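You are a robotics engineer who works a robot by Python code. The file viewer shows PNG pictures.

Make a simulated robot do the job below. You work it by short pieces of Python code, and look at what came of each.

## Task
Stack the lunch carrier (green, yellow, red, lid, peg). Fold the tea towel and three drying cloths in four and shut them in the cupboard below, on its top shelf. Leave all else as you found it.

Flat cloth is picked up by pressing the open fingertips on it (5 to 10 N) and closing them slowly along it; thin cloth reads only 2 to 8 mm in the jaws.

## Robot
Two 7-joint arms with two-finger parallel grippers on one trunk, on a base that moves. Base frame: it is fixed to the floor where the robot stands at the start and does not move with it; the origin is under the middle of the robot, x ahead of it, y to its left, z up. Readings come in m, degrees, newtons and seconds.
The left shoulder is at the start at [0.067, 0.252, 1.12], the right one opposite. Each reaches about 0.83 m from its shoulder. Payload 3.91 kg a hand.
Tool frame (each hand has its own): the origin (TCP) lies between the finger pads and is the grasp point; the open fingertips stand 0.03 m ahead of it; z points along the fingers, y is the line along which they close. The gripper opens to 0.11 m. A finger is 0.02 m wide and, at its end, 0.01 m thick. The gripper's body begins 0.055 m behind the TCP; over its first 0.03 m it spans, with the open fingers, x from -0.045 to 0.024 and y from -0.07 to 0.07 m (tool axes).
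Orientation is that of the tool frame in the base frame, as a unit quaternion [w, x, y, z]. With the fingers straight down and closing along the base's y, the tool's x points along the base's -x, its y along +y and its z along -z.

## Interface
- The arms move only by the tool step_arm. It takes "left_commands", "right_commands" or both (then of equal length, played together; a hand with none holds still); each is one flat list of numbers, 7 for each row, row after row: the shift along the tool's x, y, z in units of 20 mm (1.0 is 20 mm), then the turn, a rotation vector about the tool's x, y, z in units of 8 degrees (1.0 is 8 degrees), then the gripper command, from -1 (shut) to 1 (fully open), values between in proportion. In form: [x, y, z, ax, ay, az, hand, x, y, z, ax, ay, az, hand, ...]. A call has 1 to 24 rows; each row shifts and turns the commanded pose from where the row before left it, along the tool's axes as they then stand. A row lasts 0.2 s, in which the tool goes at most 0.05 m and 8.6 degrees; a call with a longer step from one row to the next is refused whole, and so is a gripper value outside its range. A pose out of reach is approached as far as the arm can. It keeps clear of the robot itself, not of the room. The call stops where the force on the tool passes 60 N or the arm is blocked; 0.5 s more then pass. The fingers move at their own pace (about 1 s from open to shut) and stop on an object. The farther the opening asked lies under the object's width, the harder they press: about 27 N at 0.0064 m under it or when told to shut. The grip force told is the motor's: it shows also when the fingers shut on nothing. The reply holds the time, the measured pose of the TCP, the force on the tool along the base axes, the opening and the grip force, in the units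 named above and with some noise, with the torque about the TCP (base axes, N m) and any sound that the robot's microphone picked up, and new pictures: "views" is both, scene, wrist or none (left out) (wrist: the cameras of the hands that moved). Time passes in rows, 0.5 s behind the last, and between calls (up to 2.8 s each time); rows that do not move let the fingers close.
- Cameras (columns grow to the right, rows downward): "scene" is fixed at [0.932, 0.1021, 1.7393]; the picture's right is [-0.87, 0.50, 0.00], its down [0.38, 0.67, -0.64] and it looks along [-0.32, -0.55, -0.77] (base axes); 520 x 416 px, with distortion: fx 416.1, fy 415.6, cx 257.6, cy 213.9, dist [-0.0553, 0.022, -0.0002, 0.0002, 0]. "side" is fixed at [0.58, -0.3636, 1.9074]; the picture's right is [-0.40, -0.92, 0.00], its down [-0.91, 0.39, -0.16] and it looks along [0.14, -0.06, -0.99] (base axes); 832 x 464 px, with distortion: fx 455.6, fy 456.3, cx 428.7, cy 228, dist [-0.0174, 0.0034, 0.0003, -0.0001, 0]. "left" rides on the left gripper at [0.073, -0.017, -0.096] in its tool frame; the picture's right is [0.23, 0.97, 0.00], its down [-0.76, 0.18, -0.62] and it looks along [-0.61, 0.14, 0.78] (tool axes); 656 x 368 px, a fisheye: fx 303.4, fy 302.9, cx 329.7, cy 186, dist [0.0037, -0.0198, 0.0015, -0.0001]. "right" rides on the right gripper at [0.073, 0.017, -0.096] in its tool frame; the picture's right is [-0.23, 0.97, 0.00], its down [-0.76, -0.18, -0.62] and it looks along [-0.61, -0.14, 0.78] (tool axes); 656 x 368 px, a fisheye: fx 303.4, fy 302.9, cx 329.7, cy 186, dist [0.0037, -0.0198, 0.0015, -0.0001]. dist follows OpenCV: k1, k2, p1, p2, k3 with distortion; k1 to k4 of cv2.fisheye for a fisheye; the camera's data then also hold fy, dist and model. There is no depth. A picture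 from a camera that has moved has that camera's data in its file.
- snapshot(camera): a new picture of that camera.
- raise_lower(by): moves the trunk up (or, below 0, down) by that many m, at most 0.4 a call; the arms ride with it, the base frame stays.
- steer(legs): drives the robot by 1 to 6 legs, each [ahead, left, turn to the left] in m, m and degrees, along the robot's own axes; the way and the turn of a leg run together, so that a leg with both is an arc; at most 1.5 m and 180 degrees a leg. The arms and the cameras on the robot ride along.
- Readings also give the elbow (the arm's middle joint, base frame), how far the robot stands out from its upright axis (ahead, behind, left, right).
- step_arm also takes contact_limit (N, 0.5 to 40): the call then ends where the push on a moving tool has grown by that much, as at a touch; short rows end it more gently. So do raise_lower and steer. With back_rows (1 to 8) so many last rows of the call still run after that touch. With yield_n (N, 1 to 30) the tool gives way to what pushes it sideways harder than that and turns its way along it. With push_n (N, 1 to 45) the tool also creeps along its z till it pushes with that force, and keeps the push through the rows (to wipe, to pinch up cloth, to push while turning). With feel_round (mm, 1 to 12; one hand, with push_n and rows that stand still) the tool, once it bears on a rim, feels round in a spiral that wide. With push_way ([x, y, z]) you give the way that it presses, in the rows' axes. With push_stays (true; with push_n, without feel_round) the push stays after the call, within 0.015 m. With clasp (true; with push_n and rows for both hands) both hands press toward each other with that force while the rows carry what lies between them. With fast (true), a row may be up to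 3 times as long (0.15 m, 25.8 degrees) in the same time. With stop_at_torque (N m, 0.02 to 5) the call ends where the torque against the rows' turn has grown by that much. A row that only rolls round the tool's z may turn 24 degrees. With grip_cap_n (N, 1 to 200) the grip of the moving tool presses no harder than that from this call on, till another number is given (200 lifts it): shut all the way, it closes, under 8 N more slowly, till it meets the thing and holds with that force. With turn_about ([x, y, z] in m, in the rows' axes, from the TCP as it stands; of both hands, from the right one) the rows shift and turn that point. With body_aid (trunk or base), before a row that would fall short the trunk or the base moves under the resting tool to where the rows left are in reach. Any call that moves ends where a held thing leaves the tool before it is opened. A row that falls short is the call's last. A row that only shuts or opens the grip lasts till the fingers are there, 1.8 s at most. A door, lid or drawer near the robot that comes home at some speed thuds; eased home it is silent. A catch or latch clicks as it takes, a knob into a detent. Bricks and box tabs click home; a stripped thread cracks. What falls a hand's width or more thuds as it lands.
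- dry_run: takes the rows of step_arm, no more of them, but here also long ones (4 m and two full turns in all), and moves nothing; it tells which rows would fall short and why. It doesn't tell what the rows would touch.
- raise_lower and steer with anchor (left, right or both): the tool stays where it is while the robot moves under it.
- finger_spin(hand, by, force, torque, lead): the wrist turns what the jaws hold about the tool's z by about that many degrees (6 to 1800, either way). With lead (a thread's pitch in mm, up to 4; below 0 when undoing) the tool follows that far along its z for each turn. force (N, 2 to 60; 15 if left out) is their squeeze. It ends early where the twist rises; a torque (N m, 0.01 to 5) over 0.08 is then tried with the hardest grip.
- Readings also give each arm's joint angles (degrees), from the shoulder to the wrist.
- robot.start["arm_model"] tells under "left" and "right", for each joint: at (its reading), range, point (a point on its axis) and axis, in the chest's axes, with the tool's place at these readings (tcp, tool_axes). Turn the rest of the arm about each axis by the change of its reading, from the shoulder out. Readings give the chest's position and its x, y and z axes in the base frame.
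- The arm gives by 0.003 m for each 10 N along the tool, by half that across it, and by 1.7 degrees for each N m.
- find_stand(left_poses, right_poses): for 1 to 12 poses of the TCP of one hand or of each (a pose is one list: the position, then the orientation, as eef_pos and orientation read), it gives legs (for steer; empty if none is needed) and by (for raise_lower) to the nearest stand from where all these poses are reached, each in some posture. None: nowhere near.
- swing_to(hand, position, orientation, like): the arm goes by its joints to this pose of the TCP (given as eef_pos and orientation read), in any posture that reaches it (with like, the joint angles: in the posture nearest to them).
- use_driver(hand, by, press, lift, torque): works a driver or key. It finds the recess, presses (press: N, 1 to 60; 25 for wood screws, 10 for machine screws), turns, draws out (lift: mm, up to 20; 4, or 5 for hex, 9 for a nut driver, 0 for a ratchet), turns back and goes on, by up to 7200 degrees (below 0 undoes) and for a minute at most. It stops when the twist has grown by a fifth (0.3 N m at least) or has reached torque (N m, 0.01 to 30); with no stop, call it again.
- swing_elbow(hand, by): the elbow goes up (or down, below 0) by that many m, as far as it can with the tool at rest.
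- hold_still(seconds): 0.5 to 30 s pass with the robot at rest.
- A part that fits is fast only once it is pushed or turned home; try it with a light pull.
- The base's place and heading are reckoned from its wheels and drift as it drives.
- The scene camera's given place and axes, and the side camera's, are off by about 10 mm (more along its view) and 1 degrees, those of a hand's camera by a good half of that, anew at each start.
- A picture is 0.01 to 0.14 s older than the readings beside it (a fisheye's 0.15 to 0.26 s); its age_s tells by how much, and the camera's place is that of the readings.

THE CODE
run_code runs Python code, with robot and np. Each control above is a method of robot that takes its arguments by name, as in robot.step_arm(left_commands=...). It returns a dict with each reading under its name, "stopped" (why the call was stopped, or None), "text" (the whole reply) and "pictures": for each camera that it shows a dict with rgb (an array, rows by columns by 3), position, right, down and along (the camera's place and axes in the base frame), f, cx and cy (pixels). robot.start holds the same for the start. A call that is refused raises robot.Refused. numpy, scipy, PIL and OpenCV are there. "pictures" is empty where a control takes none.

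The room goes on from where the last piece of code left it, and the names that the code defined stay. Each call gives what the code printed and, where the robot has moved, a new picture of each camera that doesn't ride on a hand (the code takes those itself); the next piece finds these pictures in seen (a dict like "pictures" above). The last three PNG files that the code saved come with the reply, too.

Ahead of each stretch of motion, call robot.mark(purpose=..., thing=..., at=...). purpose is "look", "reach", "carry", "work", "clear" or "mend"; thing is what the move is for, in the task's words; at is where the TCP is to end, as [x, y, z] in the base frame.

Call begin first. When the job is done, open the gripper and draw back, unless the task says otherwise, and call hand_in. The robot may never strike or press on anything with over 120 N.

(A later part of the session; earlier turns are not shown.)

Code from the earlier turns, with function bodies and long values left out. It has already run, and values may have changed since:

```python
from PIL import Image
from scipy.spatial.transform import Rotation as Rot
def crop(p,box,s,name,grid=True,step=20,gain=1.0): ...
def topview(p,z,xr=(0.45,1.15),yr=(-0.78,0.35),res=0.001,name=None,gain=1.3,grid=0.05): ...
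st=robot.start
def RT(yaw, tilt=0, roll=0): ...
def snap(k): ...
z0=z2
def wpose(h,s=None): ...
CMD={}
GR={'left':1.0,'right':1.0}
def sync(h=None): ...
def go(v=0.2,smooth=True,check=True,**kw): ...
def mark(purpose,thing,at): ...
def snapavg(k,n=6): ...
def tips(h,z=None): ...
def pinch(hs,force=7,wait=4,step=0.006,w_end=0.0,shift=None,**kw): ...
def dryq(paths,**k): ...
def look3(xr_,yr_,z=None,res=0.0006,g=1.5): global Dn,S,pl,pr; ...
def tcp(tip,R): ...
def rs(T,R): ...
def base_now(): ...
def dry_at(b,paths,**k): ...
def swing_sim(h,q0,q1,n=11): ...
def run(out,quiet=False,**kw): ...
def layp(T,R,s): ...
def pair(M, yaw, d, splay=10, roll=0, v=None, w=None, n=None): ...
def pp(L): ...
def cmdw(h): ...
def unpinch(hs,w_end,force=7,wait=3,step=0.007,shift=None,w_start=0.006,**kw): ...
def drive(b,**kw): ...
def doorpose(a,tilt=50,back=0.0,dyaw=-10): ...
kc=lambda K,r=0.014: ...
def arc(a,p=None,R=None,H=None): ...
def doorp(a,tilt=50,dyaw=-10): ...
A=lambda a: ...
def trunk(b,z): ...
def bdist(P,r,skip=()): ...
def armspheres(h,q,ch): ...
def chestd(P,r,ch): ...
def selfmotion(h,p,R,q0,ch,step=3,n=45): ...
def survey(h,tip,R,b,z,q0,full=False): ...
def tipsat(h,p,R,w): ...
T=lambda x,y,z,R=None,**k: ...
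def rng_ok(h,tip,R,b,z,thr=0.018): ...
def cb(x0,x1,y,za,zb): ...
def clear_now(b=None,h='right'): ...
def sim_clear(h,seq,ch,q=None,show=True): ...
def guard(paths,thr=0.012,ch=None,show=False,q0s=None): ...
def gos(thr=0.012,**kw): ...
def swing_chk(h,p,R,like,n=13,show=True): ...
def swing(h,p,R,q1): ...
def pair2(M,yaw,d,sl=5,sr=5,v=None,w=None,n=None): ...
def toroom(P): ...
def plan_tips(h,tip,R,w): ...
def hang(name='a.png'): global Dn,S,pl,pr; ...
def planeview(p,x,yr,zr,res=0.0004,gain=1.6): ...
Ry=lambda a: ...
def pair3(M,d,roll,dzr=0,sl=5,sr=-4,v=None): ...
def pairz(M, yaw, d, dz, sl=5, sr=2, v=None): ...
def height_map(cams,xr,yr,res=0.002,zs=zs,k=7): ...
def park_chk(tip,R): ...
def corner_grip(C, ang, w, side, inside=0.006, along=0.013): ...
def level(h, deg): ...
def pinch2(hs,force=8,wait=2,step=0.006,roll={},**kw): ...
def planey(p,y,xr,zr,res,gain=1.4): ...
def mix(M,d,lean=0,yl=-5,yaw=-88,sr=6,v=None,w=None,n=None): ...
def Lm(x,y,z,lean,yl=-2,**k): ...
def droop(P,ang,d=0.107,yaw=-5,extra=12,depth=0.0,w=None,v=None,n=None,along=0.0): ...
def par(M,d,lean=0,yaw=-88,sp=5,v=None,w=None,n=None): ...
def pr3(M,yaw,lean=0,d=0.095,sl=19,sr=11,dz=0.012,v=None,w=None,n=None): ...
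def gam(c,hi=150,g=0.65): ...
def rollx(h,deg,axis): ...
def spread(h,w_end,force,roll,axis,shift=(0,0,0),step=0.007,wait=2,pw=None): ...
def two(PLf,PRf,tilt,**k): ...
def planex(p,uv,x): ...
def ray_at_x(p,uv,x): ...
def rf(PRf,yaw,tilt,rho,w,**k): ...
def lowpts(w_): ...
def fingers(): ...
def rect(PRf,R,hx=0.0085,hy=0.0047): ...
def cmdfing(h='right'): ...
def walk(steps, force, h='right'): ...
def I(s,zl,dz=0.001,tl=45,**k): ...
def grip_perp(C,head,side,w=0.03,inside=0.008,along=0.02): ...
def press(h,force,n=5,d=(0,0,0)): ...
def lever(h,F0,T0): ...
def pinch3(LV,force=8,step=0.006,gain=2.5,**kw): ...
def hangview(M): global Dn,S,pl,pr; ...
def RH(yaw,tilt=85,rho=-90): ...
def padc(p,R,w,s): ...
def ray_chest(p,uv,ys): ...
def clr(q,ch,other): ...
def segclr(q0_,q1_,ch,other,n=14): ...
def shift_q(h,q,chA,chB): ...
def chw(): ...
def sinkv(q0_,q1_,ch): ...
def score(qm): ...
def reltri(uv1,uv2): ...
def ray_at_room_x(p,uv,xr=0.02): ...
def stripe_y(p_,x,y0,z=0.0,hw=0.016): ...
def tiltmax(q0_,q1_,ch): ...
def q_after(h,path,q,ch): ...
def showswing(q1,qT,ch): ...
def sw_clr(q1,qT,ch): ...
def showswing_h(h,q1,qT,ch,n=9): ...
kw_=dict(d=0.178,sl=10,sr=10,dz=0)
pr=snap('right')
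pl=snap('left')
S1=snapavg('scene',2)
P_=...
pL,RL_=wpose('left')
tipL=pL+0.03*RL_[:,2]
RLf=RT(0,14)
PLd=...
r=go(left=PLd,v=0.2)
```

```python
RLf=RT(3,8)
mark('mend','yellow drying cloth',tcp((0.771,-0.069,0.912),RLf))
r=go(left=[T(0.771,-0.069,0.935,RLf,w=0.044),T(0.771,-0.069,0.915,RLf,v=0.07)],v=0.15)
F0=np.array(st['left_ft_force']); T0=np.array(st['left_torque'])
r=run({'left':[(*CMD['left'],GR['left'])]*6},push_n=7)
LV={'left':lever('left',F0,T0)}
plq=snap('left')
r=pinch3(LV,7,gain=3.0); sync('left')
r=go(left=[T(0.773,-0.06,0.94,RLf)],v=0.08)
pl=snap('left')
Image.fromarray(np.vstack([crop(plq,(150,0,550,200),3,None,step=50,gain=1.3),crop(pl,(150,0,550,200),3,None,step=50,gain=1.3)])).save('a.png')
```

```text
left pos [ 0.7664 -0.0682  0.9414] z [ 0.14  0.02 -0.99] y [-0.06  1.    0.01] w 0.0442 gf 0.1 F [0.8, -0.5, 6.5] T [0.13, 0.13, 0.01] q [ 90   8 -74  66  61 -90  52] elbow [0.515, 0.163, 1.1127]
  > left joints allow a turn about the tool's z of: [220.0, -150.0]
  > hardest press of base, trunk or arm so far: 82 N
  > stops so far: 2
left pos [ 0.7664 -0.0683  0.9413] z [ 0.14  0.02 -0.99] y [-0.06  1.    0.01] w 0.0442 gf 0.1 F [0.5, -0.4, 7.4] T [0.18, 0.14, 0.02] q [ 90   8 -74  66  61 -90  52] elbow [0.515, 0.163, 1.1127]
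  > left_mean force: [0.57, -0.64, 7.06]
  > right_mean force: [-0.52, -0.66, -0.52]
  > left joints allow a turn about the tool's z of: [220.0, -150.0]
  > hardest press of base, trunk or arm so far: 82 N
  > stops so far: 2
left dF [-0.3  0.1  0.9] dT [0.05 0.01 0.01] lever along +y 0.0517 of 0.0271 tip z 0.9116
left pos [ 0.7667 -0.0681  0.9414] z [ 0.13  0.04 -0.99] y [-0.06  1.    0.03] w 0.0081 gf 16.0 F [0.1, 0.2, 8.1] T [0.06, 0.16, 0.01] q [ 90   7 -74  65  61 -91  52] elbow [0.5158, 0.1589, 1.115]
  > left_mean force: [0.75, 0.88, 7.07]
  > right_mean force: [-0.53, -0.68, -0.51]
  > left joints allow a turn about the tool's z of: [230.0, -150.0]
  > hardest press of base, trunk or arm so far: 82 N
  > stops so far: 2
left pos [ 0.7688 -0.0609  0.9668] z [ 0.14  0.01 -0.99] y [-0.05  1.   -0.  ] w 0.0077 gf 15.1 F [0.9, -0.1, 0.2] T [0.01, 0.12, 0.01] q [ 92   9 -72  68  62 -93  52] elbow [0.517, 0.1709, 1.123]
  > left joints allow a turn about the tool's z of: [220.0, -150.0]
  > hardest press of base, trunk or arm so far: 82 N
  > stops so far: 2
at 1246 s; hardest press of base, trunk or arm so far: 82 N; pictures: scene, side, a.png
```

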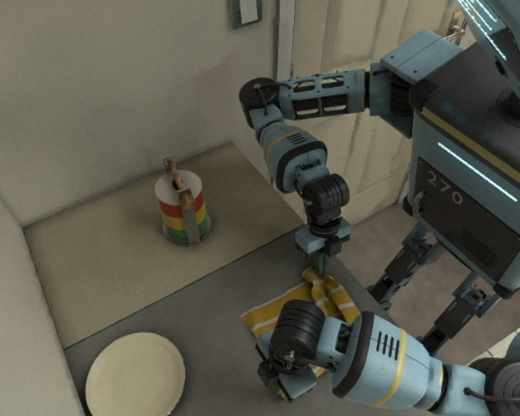

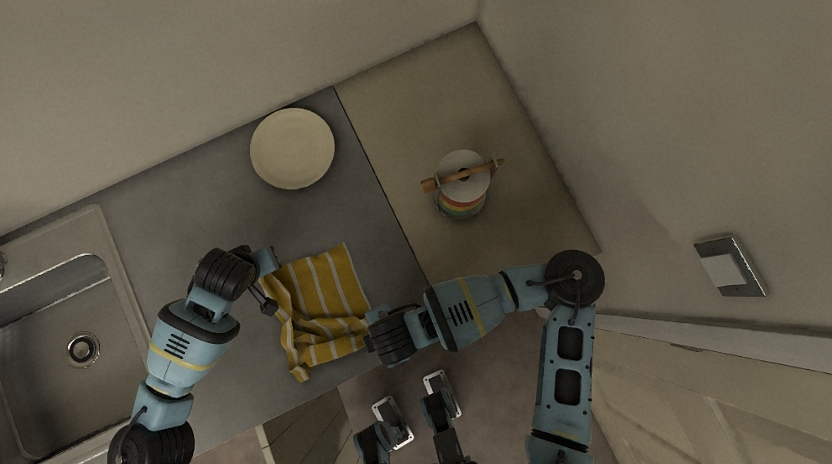

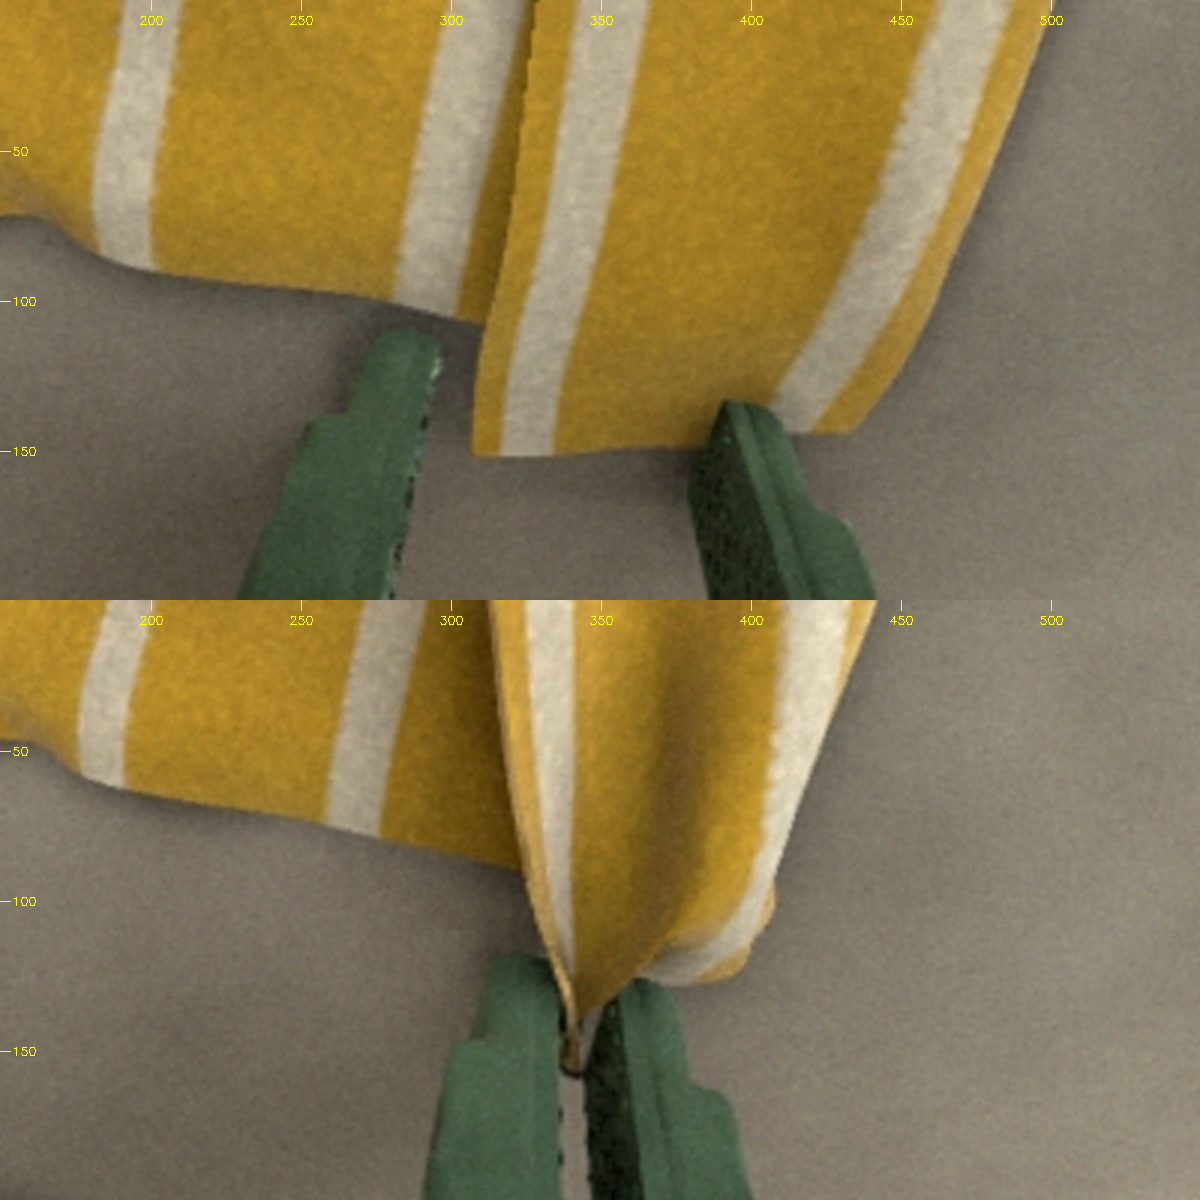

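```python
PLe=[T(0.785,-0.055,1.0,RT(0,12)),T(0.785,-0.035,1.03,RT(0,16)),T(0.80,-0.022,0.975,RT(0,16)),T(0.812,-0.02,0.93,RT(0,14))]
for w_ in PLe: print(round(float(np.linalg.norm(w_['p']+0.03*w_['R'][:,2]-[0.555,-0.24,0.92])),3))
print(guard({'left':PLe},0.02,ch=chw())); print(dryq({'left':PLe}))
mark('mend','yellow drying cloth',PLe[-1]['p'])
r=go(left=PLe,v=0.1); assert not r['stopped']; print(st['right_ft_force'])
look3((0.48,0.88),(-0.32,0.08),res=0.0006)
```

```text
0.306
0.327
0.333
0.338
(np.float64(0.09314898232840632), 'left3counter13')
every row is in reach
left pos [ 0.8047 -0.0208  0.9551] z [ 0.24  0.   -0.97] y [-0.  1. -0.] w 0.0077 gf 15.4 F [1.2, -0.3, 0.3] T [0.03, 0.17, 0.04] q [ 91  13 -71  65  59 -85  44] elbow [0.5121, 0.1889, 1.1188]
  > left joints allow a turn about the tool's z of: [220.0, -160.0]
  > hardest press of base, trunk or arm so far: 82 N
  > stops so far: 2
[-0.5, -0.8, -0.6]
at 1249 s; hardest press of base, trunk or arm so far: 82 N; pictures: scene, side, a.png, b.png
```

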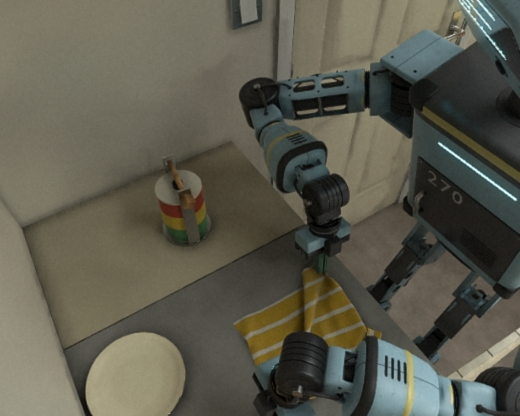

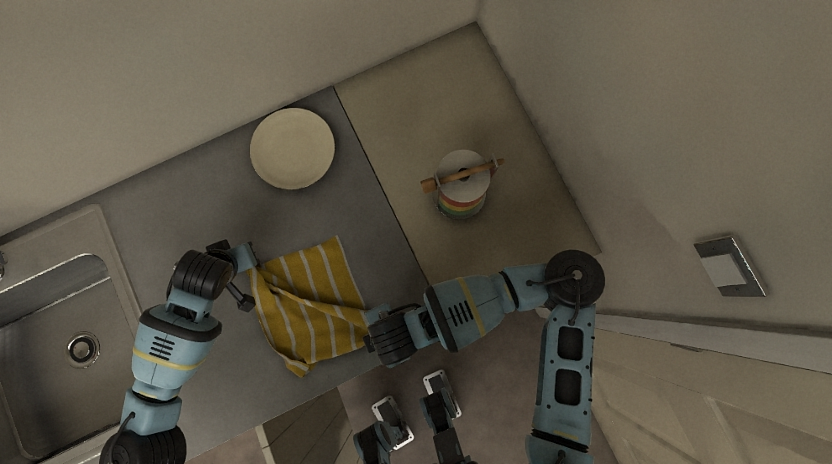

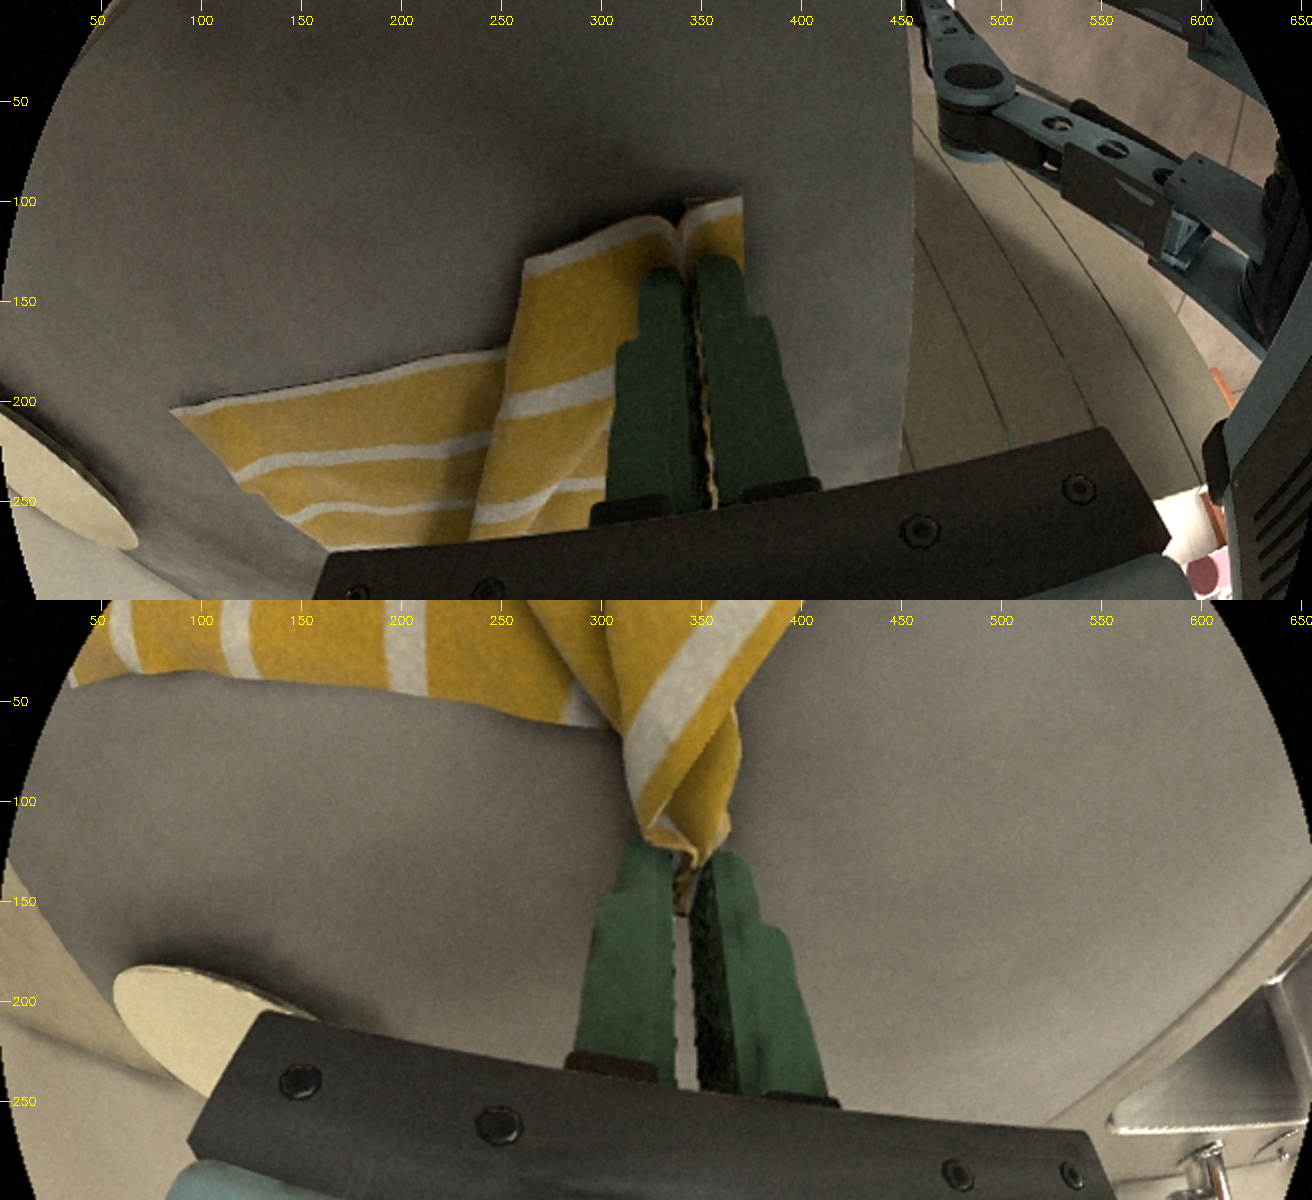

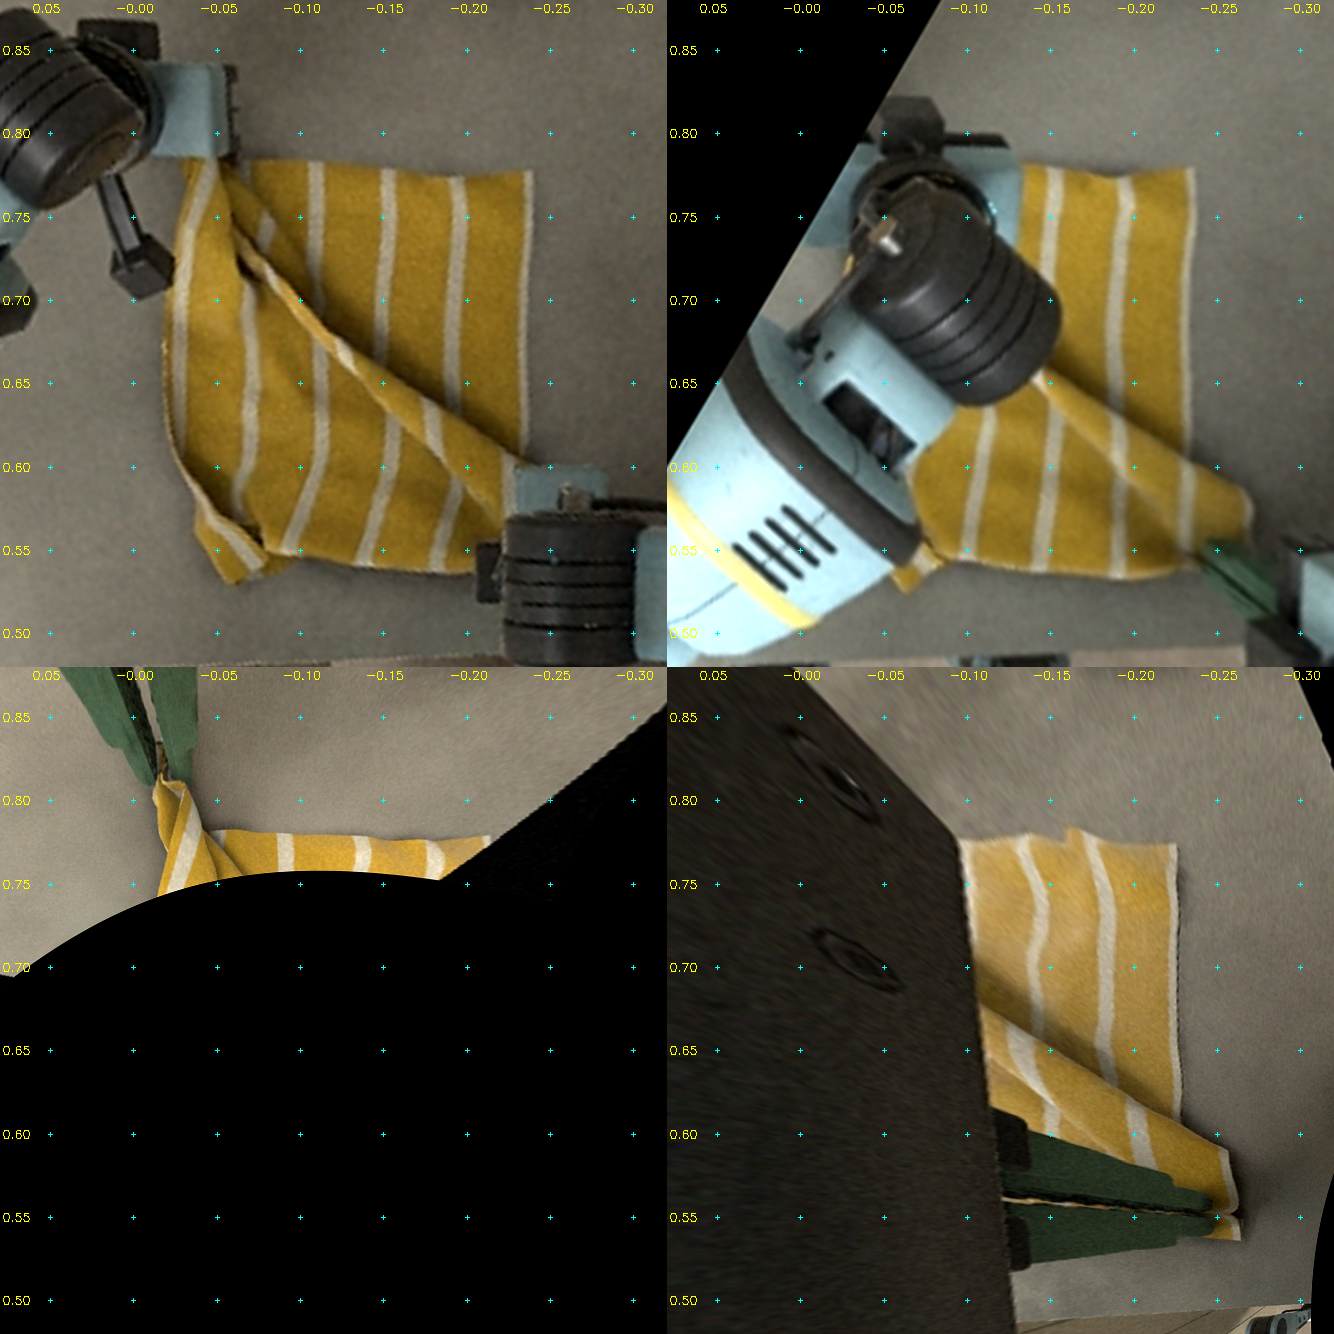

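```python
pR,RR_=wpose('right'); tipR=pR+0.03*RR_[:,2]
def leaned(R,ln,yaw=-88): return Rot.from_rotvec(np.radians(ln)*np.array([np.cos(np.radians(yaw)),np.sin(np.radians(yaw)),0])).as_matrix()@R
RRf=RT(90,8)
PRd=[T(*(tipR+[0,0,0.002]),RR_,w=0.03,n=3),T(tipR[0]+0.005,tipR[1],0.975,RR_),T(0.68,-0.22,0.985,RRf,w=0.046),T(0.762,-0.207,0.95,RRf)]
print(guard({'right':PRd},0.02,ch=chw(),show=True)); print(dryq({'right':PRd+[T(0.762,-0.207,0.912,RRf)]}))
mark('mend','yellow drying cloth',PRd[-1]['p'])
r=go(right=PRd,v=0.18); assert not r['stopped']
pr=snapavg('right',3)
crop(pr,(150,0,550,220),3,'a.png',step=50,gain=1.4); topview(pr,z0+0.002,(0.66,0.84),(-0.28,-0.08),0.0003,'b.png',gain=1.5,grid=0.02);
```

```text
right 0 [ 0.552 -0.246  0.952] min 0.084 frame4 [ 93  43 -87 129  74 -81  -2] elbow [ 0.52 -0.59  1.14] err 0.000
   right 1 [ 0.557 -0.246  1.004] min 0.085 frame4 [ 99  43 -83 129  82 -85  -2] elbow [ 0.52 -0.59  1.17] err 0.000
   right 2 [ 0.68  -0.224  1.015] min 0.070 carrier6 [102  32 -82  99  88 -87 -19] elbow [ 0.55 -0.53  1.18] err 0.000
   right 3 [ 0.762 -0.211  0.98 ] min 0.051 carrier6 [100  23 -84  75  86 -84 -34] elbow [ 0.57 -0.48  1.17] err 0.000
(np.float64(0.05138116303568847), 'right3carrier6')
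every row is in reach
right pos [ 0.7615 -0.2109  0.9742] z [-0.01  0.14 -0.99] y [-1.   -0.    0.01] w 0.0458 gf 0.0 F [-0.3, -0.8, -0.2] T [0.11, -0.04, 0.01] q [ 99  22 -83  74  86 -85 -34] elbow [0.565, -0.4569, 1.162]
  > right joints allow a turn about the tool's z of: [200.0, -130.0]
  > hardest press of base, trunk or arm so far: 82 N
  > stops so far: 2
at 1252 s; hardest press of base, trunk or arm so far: 82 N; pictures: scene, side, a.png, b.png
```

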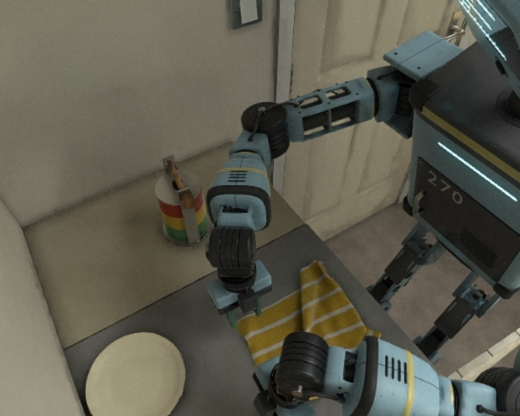

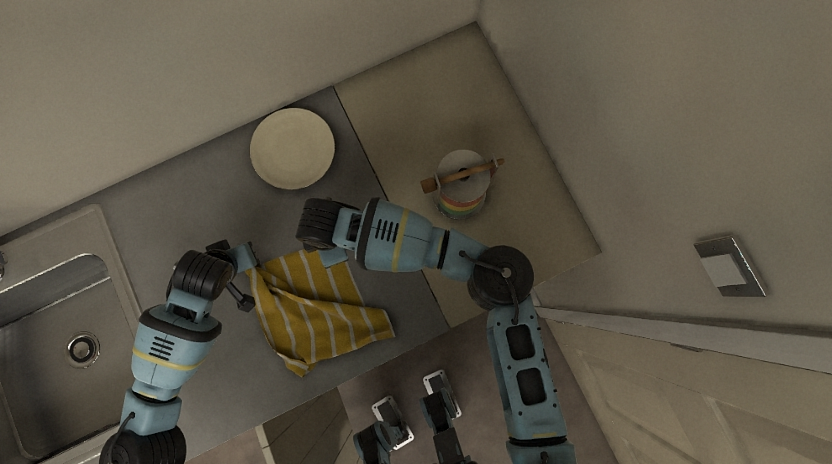

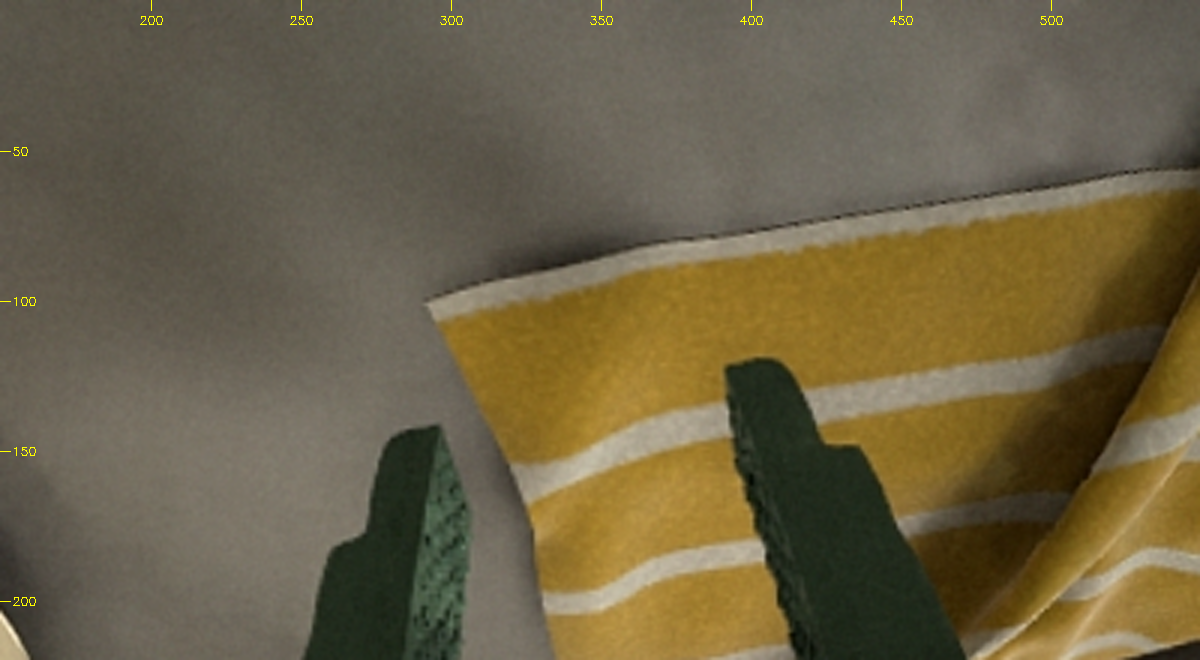

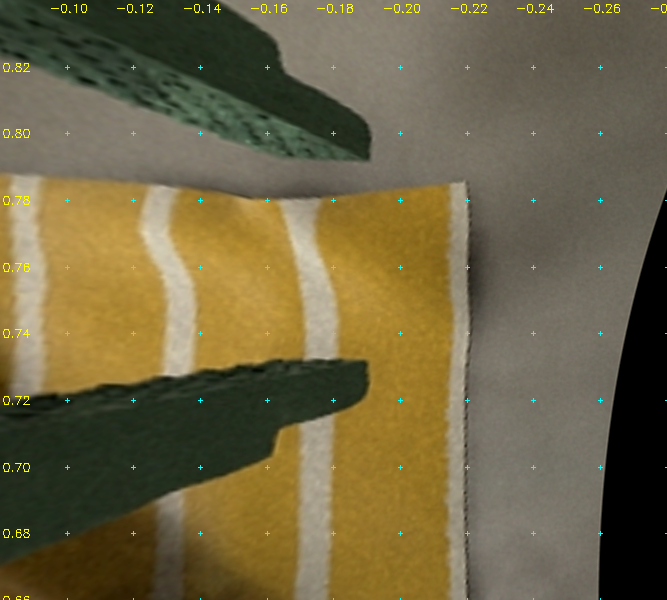

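```python
mark('mend','yellow drying cloth',tcp((0.753,-0.2,0.913),RRf))
r=go(right=[T(0.753,-0.2,0.919,RRf,v=0.08)],v=0.1)
F0=np.array(st['right_ft_force']); T0=np.array(st['right_torque'])
r=run({'right':[(*CMD['right'],GR['right'])]*7},push_n=8)
LV={'right':lever('right',F0,T0)}
r=pinch3(LV,8); sync('right')
r=go(right=[T(0.757,-0.215,0.945,RRf)],v=0.08)
pr=snap('right'); crop(pr,(150,0,550,220),3,'a.png',step=50,gain=1.4)
def pair(xl,zl,ln,dx,dz,y=-0.125,v=None):
    RL=RT(0,ln+2); RR=leaned(RT(90,10),ln,-90); dy=np.sqrt(0.212**2-dx**2-dz**2)
    return T(xl,y+dy/2,zl,RL,v=v),T(xl+dx,y-dy/2,zl+dz,RR,v=v)
PH=pp([pair(0.78,1.02,12,-0.04,-0.025),pair(0.68,1.15,18,-0.02,-0.04),pair(0.59,1.245,24,-0.005,-0.045),pair(0.535,1.25,24,0,-0.045)])
print(guard(PH,None,ch=chw(),show=True)); print(dryq(PH))
```

```text
right pos [ 0.7527 -0.2044  0.9447] z [-0.    0.14 -0.99] y [-1.  0.  0.] w 0.0458 gf 0.3 F [0.2, -0.9, 2.9] T [0.08, -0.09, 0.02] q [ 97  22 -85  76  84 -81 -32] elbow [0.5638, -0.4558, 1.1499]
  > right joints allow a turn about the tool's z of: [200.0, -140.0]
  > hardest press of base, trunk or arm so far: 82 N
  > stops so far: 2
right pos [ 0.7527 -0.2042  0.9446] z [ 0.    0.14 -0.99] y [-1.  0.  0.] w 0.0458 gf 0.2 F [0.3, -2.0, 7.8] T [0.01, -0.1, 0.02] q [ 97  22 -85  76  84 -81 -32] elbow [0.5638, -0.4558, 1.1499]
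  > left_mean force: [0.8, -0.23, 0.3]
  > right_mean force: [0.36, -1.79, 7.05]
  > right joints allow a turn about the tool's z of: [200.0, -140.0]
  > hardest press of base, trunk or arm so far: 82 N
  > stops so far: 2
right dF [ 0.1 -1.1  4.9] dT [-0.07 -0.01  0.  ] lever along +y -0.0014 of 0.0279 tip z 0.9149
right pos [ 0.7528 -0.2034  0.945 ] z [-0.    0.15 -0.99] y [-1. -0.  0.] w 0.0069 gf 11.8 F [-0.5, -0.9, 7.7] T [0.06, -0.01, 0.02] q [ 97  22 -84  76  84 -81 -32] elbow [0.5629, -0.4559, 1.1481]
  > left_mean force: [0.67, -0.08, 0.16]
  > right_mean force: [-0.47, -0.91, 7.9]
  > right joints allow a turn about the tool's z of: [200.0, -140.0]
  > hardest press of base, trunk or arm so far: 82 N
  > stops so far: 2
right pos [ 0.7568 -0.2189  0.9706] z [-0.    0.13 -0.99] y [-1. -0.  0.] w 0.0025 gf 27.2 F [-0.5, -0.7, -0.5] T [0.11, -0.06, 0.01] q [ 99  24 -83  77  85 -84 -33] elbow [0.5629, -0.4661, 1.161]
  > right joints allow a turn about the tool's z of: [200.0, -130.0]
  > hardest press of base, trunk or arm so far: 82 N
  > stops so far: 2
   left 0 [ 0.773 -0.022  1.049] min 0.119 counter13 [ 97  16 -67  77  64 -97  49] elbow [0.52 0.19 1.16] err 0.000
   left 1 [ 0.67  -0.021  1.178] min 0.187 counter4 [ 105   23  -59  103   73 -113   66] elbow [0.51 0.23 1.2 ] err 0.000
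   left 2 [ 0.577 -0.021  1.272] min 0.250 door0 [ 122   27  -60  116   91 -115   82] elbow [0.49 0.25 1.3 ] err 0.000
   left 3 [ 0.522 -0.021  1.277] min 0.250 door0 [ 126   28  -59  123  100 -115   91] elbow [0.48 0.26 1.32] err 0.000
   right 0 [ 0.734 -0.234  1.024] min 0.051 carrier6 [102  34 -82  97  78 -81 -23] elbow [ 0.55 -0.54  1.18] err 0.000
   right 1 [ 0.651 -0.234  1.138] min 0.083 carrier7 [113  38 -76 116  84 -91  -9] elbow [ 0.54 -0.56  1.24] err 0.000
   right 2 [ 0.573 -0.234  1.227] min 0.114 frame4 [124  37 -68 126  94 -99   3] elbow [ 0.53 -0.56  1.3 ] err 0.000
   right 3 [ 0.523 -0.234  1.232] min 0.118 frame4 [ 127   36  -66  133  100 -101   12] elbow [ 0.53 -0.55  1.31] err 0.000
(np.float64(0.051174773345474746), 'right0carrier6')
every row is in reach
at 1265 s; hardest press of base, trunk or arm so far: 82 N; pictures: scene, side, a.png
```

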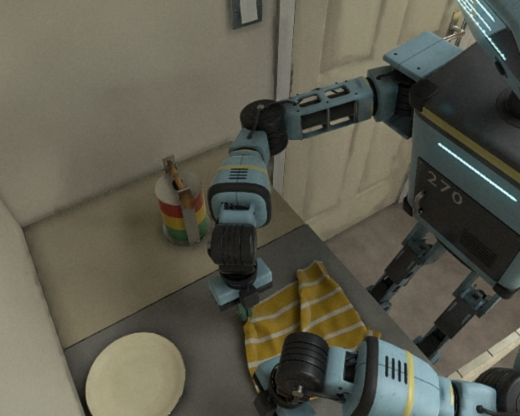

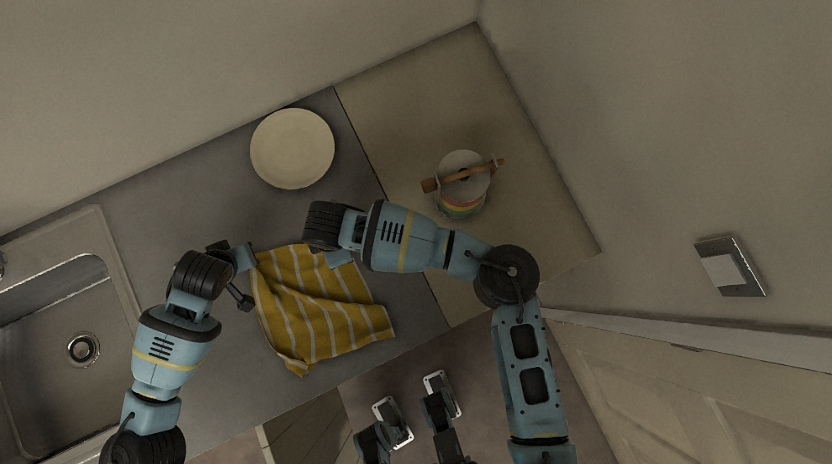

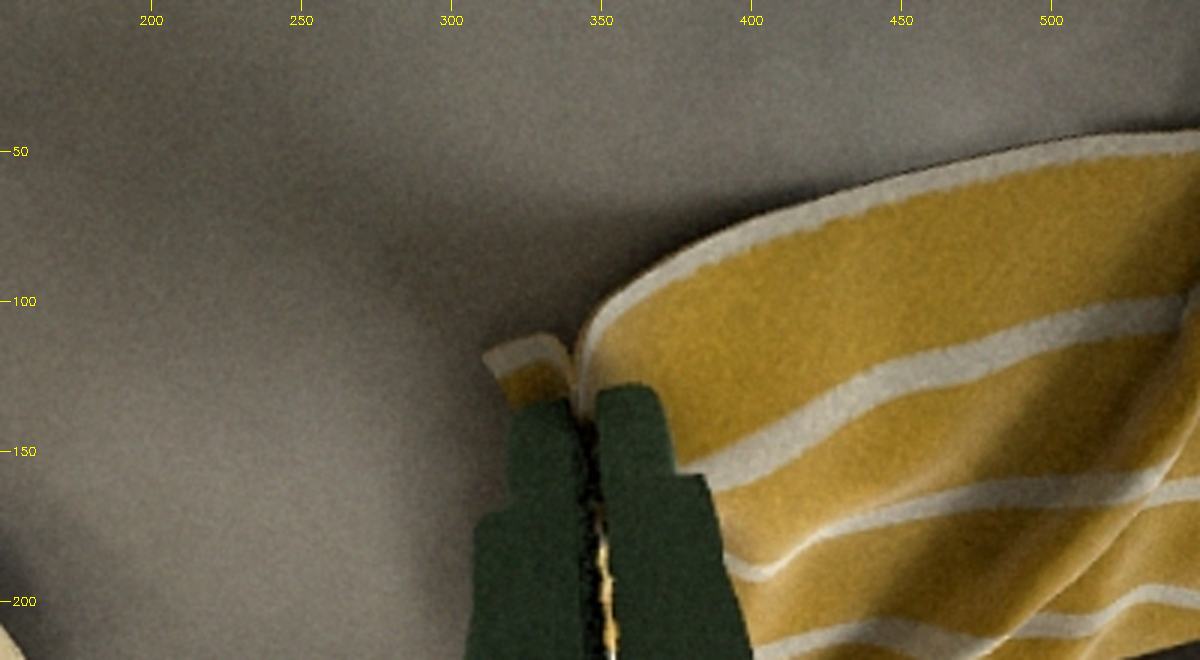

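```python
PH=pp([pair(0.78,1.02,12,-0.04,-0.025,-0.115),pair(0.68,1.15,18,-0.02,-0.04,-0.112),pair(0.59,1.24,24,-0.005,-0.045,-0.11),pair(0.54,1.245,24,0,-0.045,-0.11)])
print(guard(PH,0.03,ch=chw()))
mark('mend','yellow drying cloth',(0.53,-0.11,1.25))
r=go(v=0.2,**PH); assert not r['stopped']
pr=snap('right'); pl=snap('left'); S1=snapavg('scene',2)
Image.fromarray(np.vstack([crop(pr,(0,0,656,300),2,None,step=50,gain=1.3),crop(pl,(0,0,656,300),2,None,step=50,gain=1.3)])).save('a.png')
crop(S1,(250,150,480,400),4,'b.png',gain=1.7);
```

```text
(np.float64(0.05273060045439768), 'right0carrier6')
left pos [ 0.5271 -0.0058  1.2692] z [ 0.44  0.   -0.9 ] y [-0.01  1.    0.  ] w 0.0077 gf 15.0 F [0.9, 0.3, 0.6] T [-0.05, 0.14, 0.0] q [ 139   36  -75  125  104 -100   87] elbow [0.4239, 0.3112, 1.3607]
right pos [ 0.5283 -0.2181  1.2232] z [ 0.4   0.17 -0.9 ] y [-0.91  0.   -0.4 ] w 0.0024 gf 27.1 F [-0.9, -1.3, -2.2] T [0.22, -0.19, 0.06] q [ 127   32  -67  131   98 -100   13] elbow [0.5321, -0.5162, 1.3131]
  > left joints allow a turn about the tool's z of: [260.0, -90.0]
  > right joints allow a turn about the tool's z of: [160.0, -180.0]
  > hardest press of base, trunk or arm so far: 82 N
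  > stops so far: 2
at 1269 s; hardest press of base, trunk or arm so far: 82 N; pictures: scene, side, a.png, b.png
```

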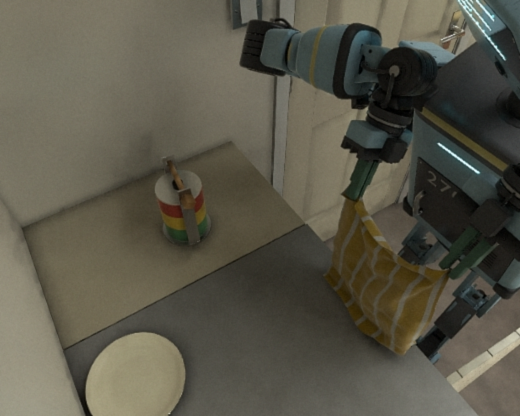

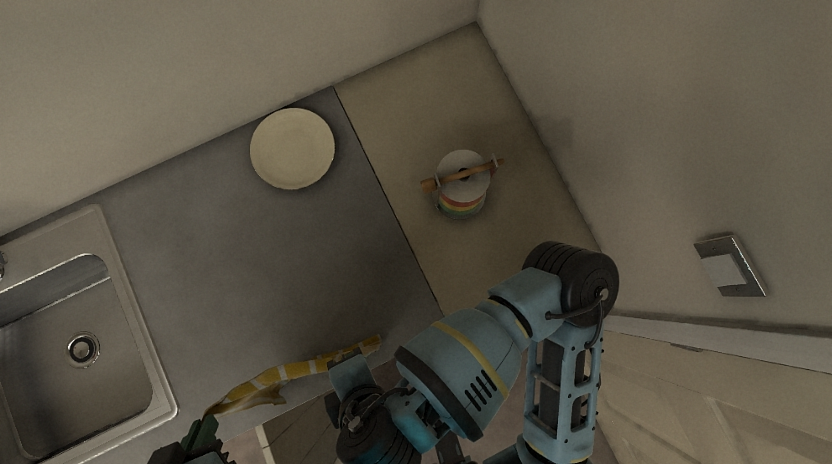

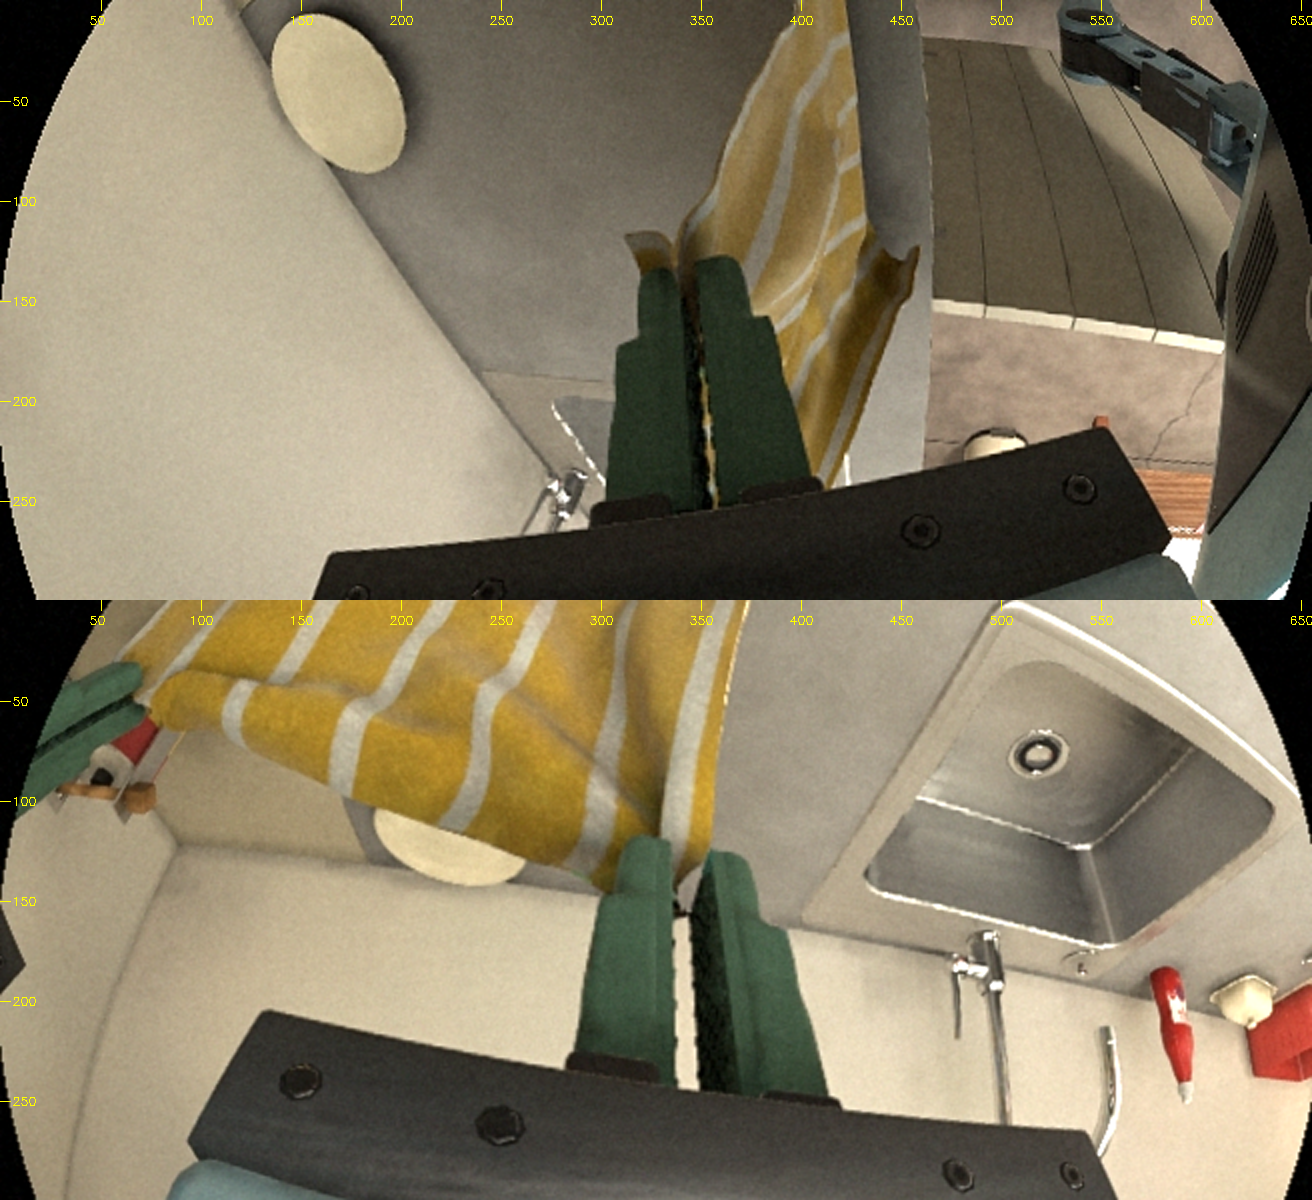

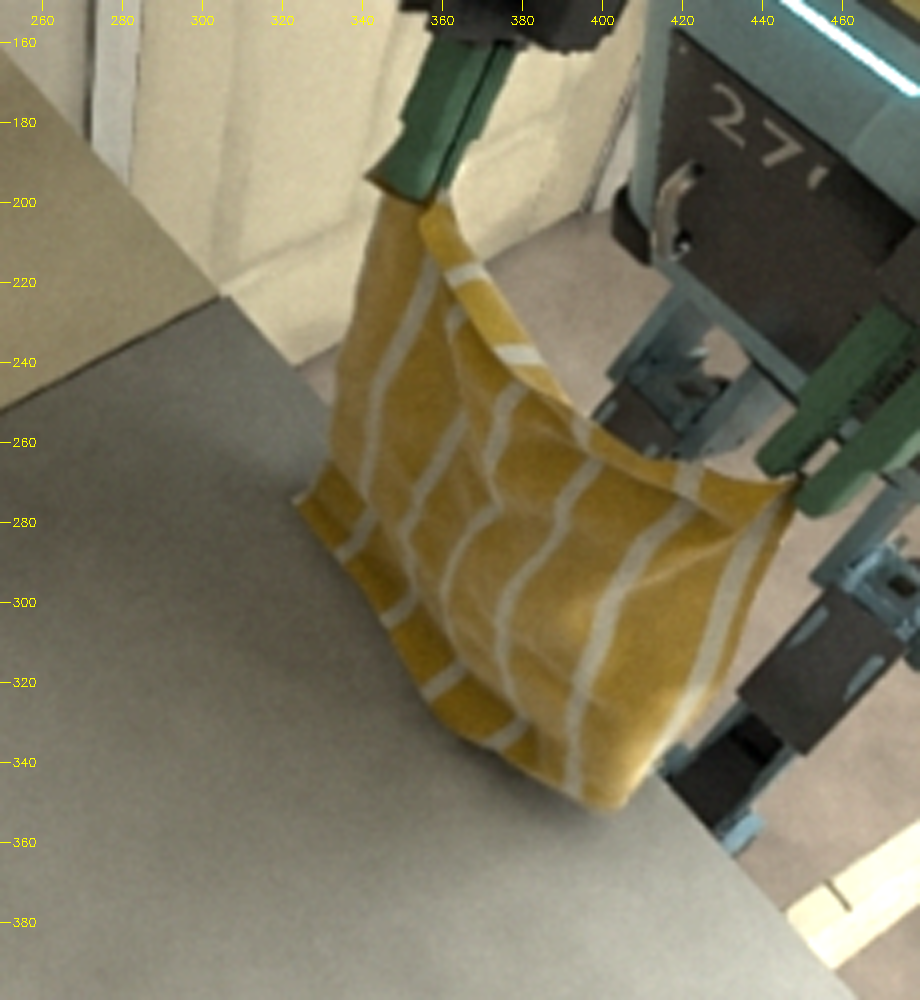

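```python
PH=pp([pair(0.485,1.215,16,0,-0.045,-0.11),pair(0.455,1.12,4,0,-0.042,-0.11),pair(0.46,1.04,-6,-0.008,-0.04,-0.11),pair(0.53,0.99,-10,-0.03,-0.025,-0.11),pair(0.65,0.955,-4,-0.043,-0.008,-0.11),pair(0.78,0.935,6,-0.045,0,-0.11),pair(0.845,0.926,10,-0.045,0,-0.11,v=0.12)])
print(guard(PH,0.03,ch=chw())); t_=dryq(PH); print(t_); assert 'every row' in t_
mark('mend','yellow drying cloth',(0.82,-0.11,0.955))
r=go(v=0.17,**PH); assert not r['stopped']
look3((0.46,0.90),(-0.32,0.10),res=0.0007)
```

```text
(np.float64(0.0337997745279796), 'right6carrier6')
left hand would fall short: row 4 (row 4: the arm would meet the robot's body; short by 0.005 m and 1.0 degrees; another posture of the arm reaches the last pose)
Traceback (most recent call last):
  File "code464", line 2, in <module>
    print(guard(PH,0.03,ch=chw())); t_=dryq(PH); print(t_); assert 'every row' in t_
                                                                   ^^^^^^^^^^^^^^^^^
AssertionError
at 1271 s; hardest press of base, trunk or arm so far: 82 N; pictures: scene, side
```

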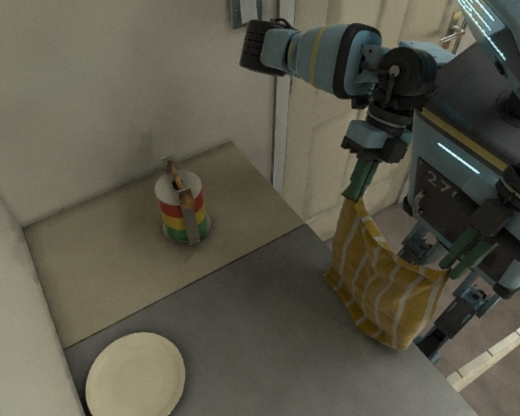

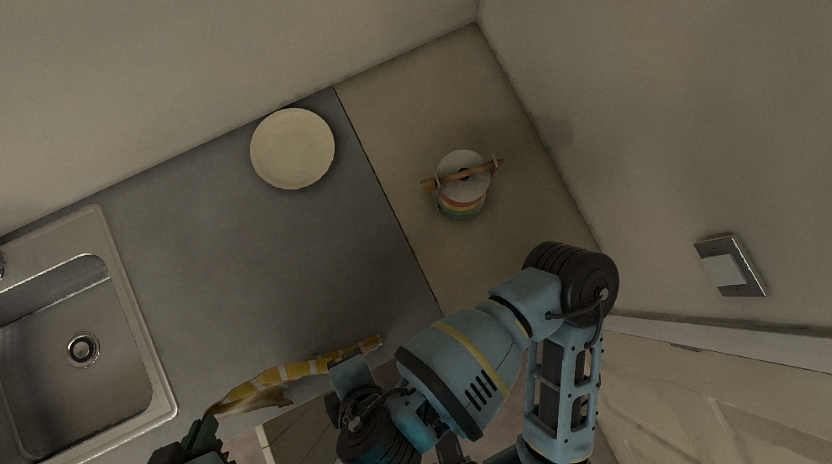

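```python
def pair(xl,zl,ln,dx,dz,y=-0.125,v=None,yl=-35):
    RL=leaned(RT(yl,0),ln+2,-90); RR=leaned(RT(90,10),ln,-90); dy=np.sqrt(0.212**2-dx**2-dz**2)
    return T(xl,y+dy/2,zl,RL,v=v),T(xl+dx,y-dy/2,zl+dz,RR,v=v)
PH=pp([pair(0.49,1.215,16,0,-0.045,-0.105,yl=-20),pair(0.46,1.12,4,0,-0.042,-0.10),pair(0.46,1.04,-6,-0.008,-0.04,-0.095),pair(0.53,0.99,-10,-0.03,-0.025,-0.095),pair(0.65,0.955,-4,-0.043,-0.008,-0.095),pair(0.78,0.935,8,-0.045,0,-0.095),pair(0.845,0.926,14,-0.045,0,-0.095,v=0.12)])
print(guard(PH,0.03,ch=chw())); t_=dryq(PH); print(t_); assert 'every row' in t_
mark('mend','yellow drying cloth',(0.82,-0.095,0.955))
r=go(v=0.17,**PH); assert not r['stopped']
look3((0.46,0.90),(-0.30,0.12),res=0.0007)
```

```text
(np.float64(0.04171184569995897), 'right6carrier6')
every row is in reach
left pos [0.836  0.0085 0.9512] z [ 0.28  0.   -0.96] y [0.55 0.82 0.16] w 0.0077 gf 15.0 F [0.7, -0.5, 0.4] T [0.05, 0.09, 0.02] q [101  14 -92  57  76 -71   6] elbow [0.5211, 0.1941, 1.168]
right pos [ 0.7935 -0.2037  0.951 ] z [ 0.23  0.17 -0.96] y [-0.97 -0.   -0.24] w 0.0024 gf 27.0 F [-0.9, -1.3, -1.1] T [0.19, -0.1, 0.04] q [ 98  23 -87  78  74 -72 -31] elbow [0.5629, -0.463, 1.1541]
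  > left joints allow a turn about the tool's z of: [170.0, -170.0]
  > right joints allow a turn about the tool's z of: [210.0, -140.0]
  > hardest press of base, trunk or arm so far: 82 N
  > stops so far: 2
at 1278 s; hardest press of base, trunk or arm so far: 82 N; pictures: scene, side, a.png, b.png
```

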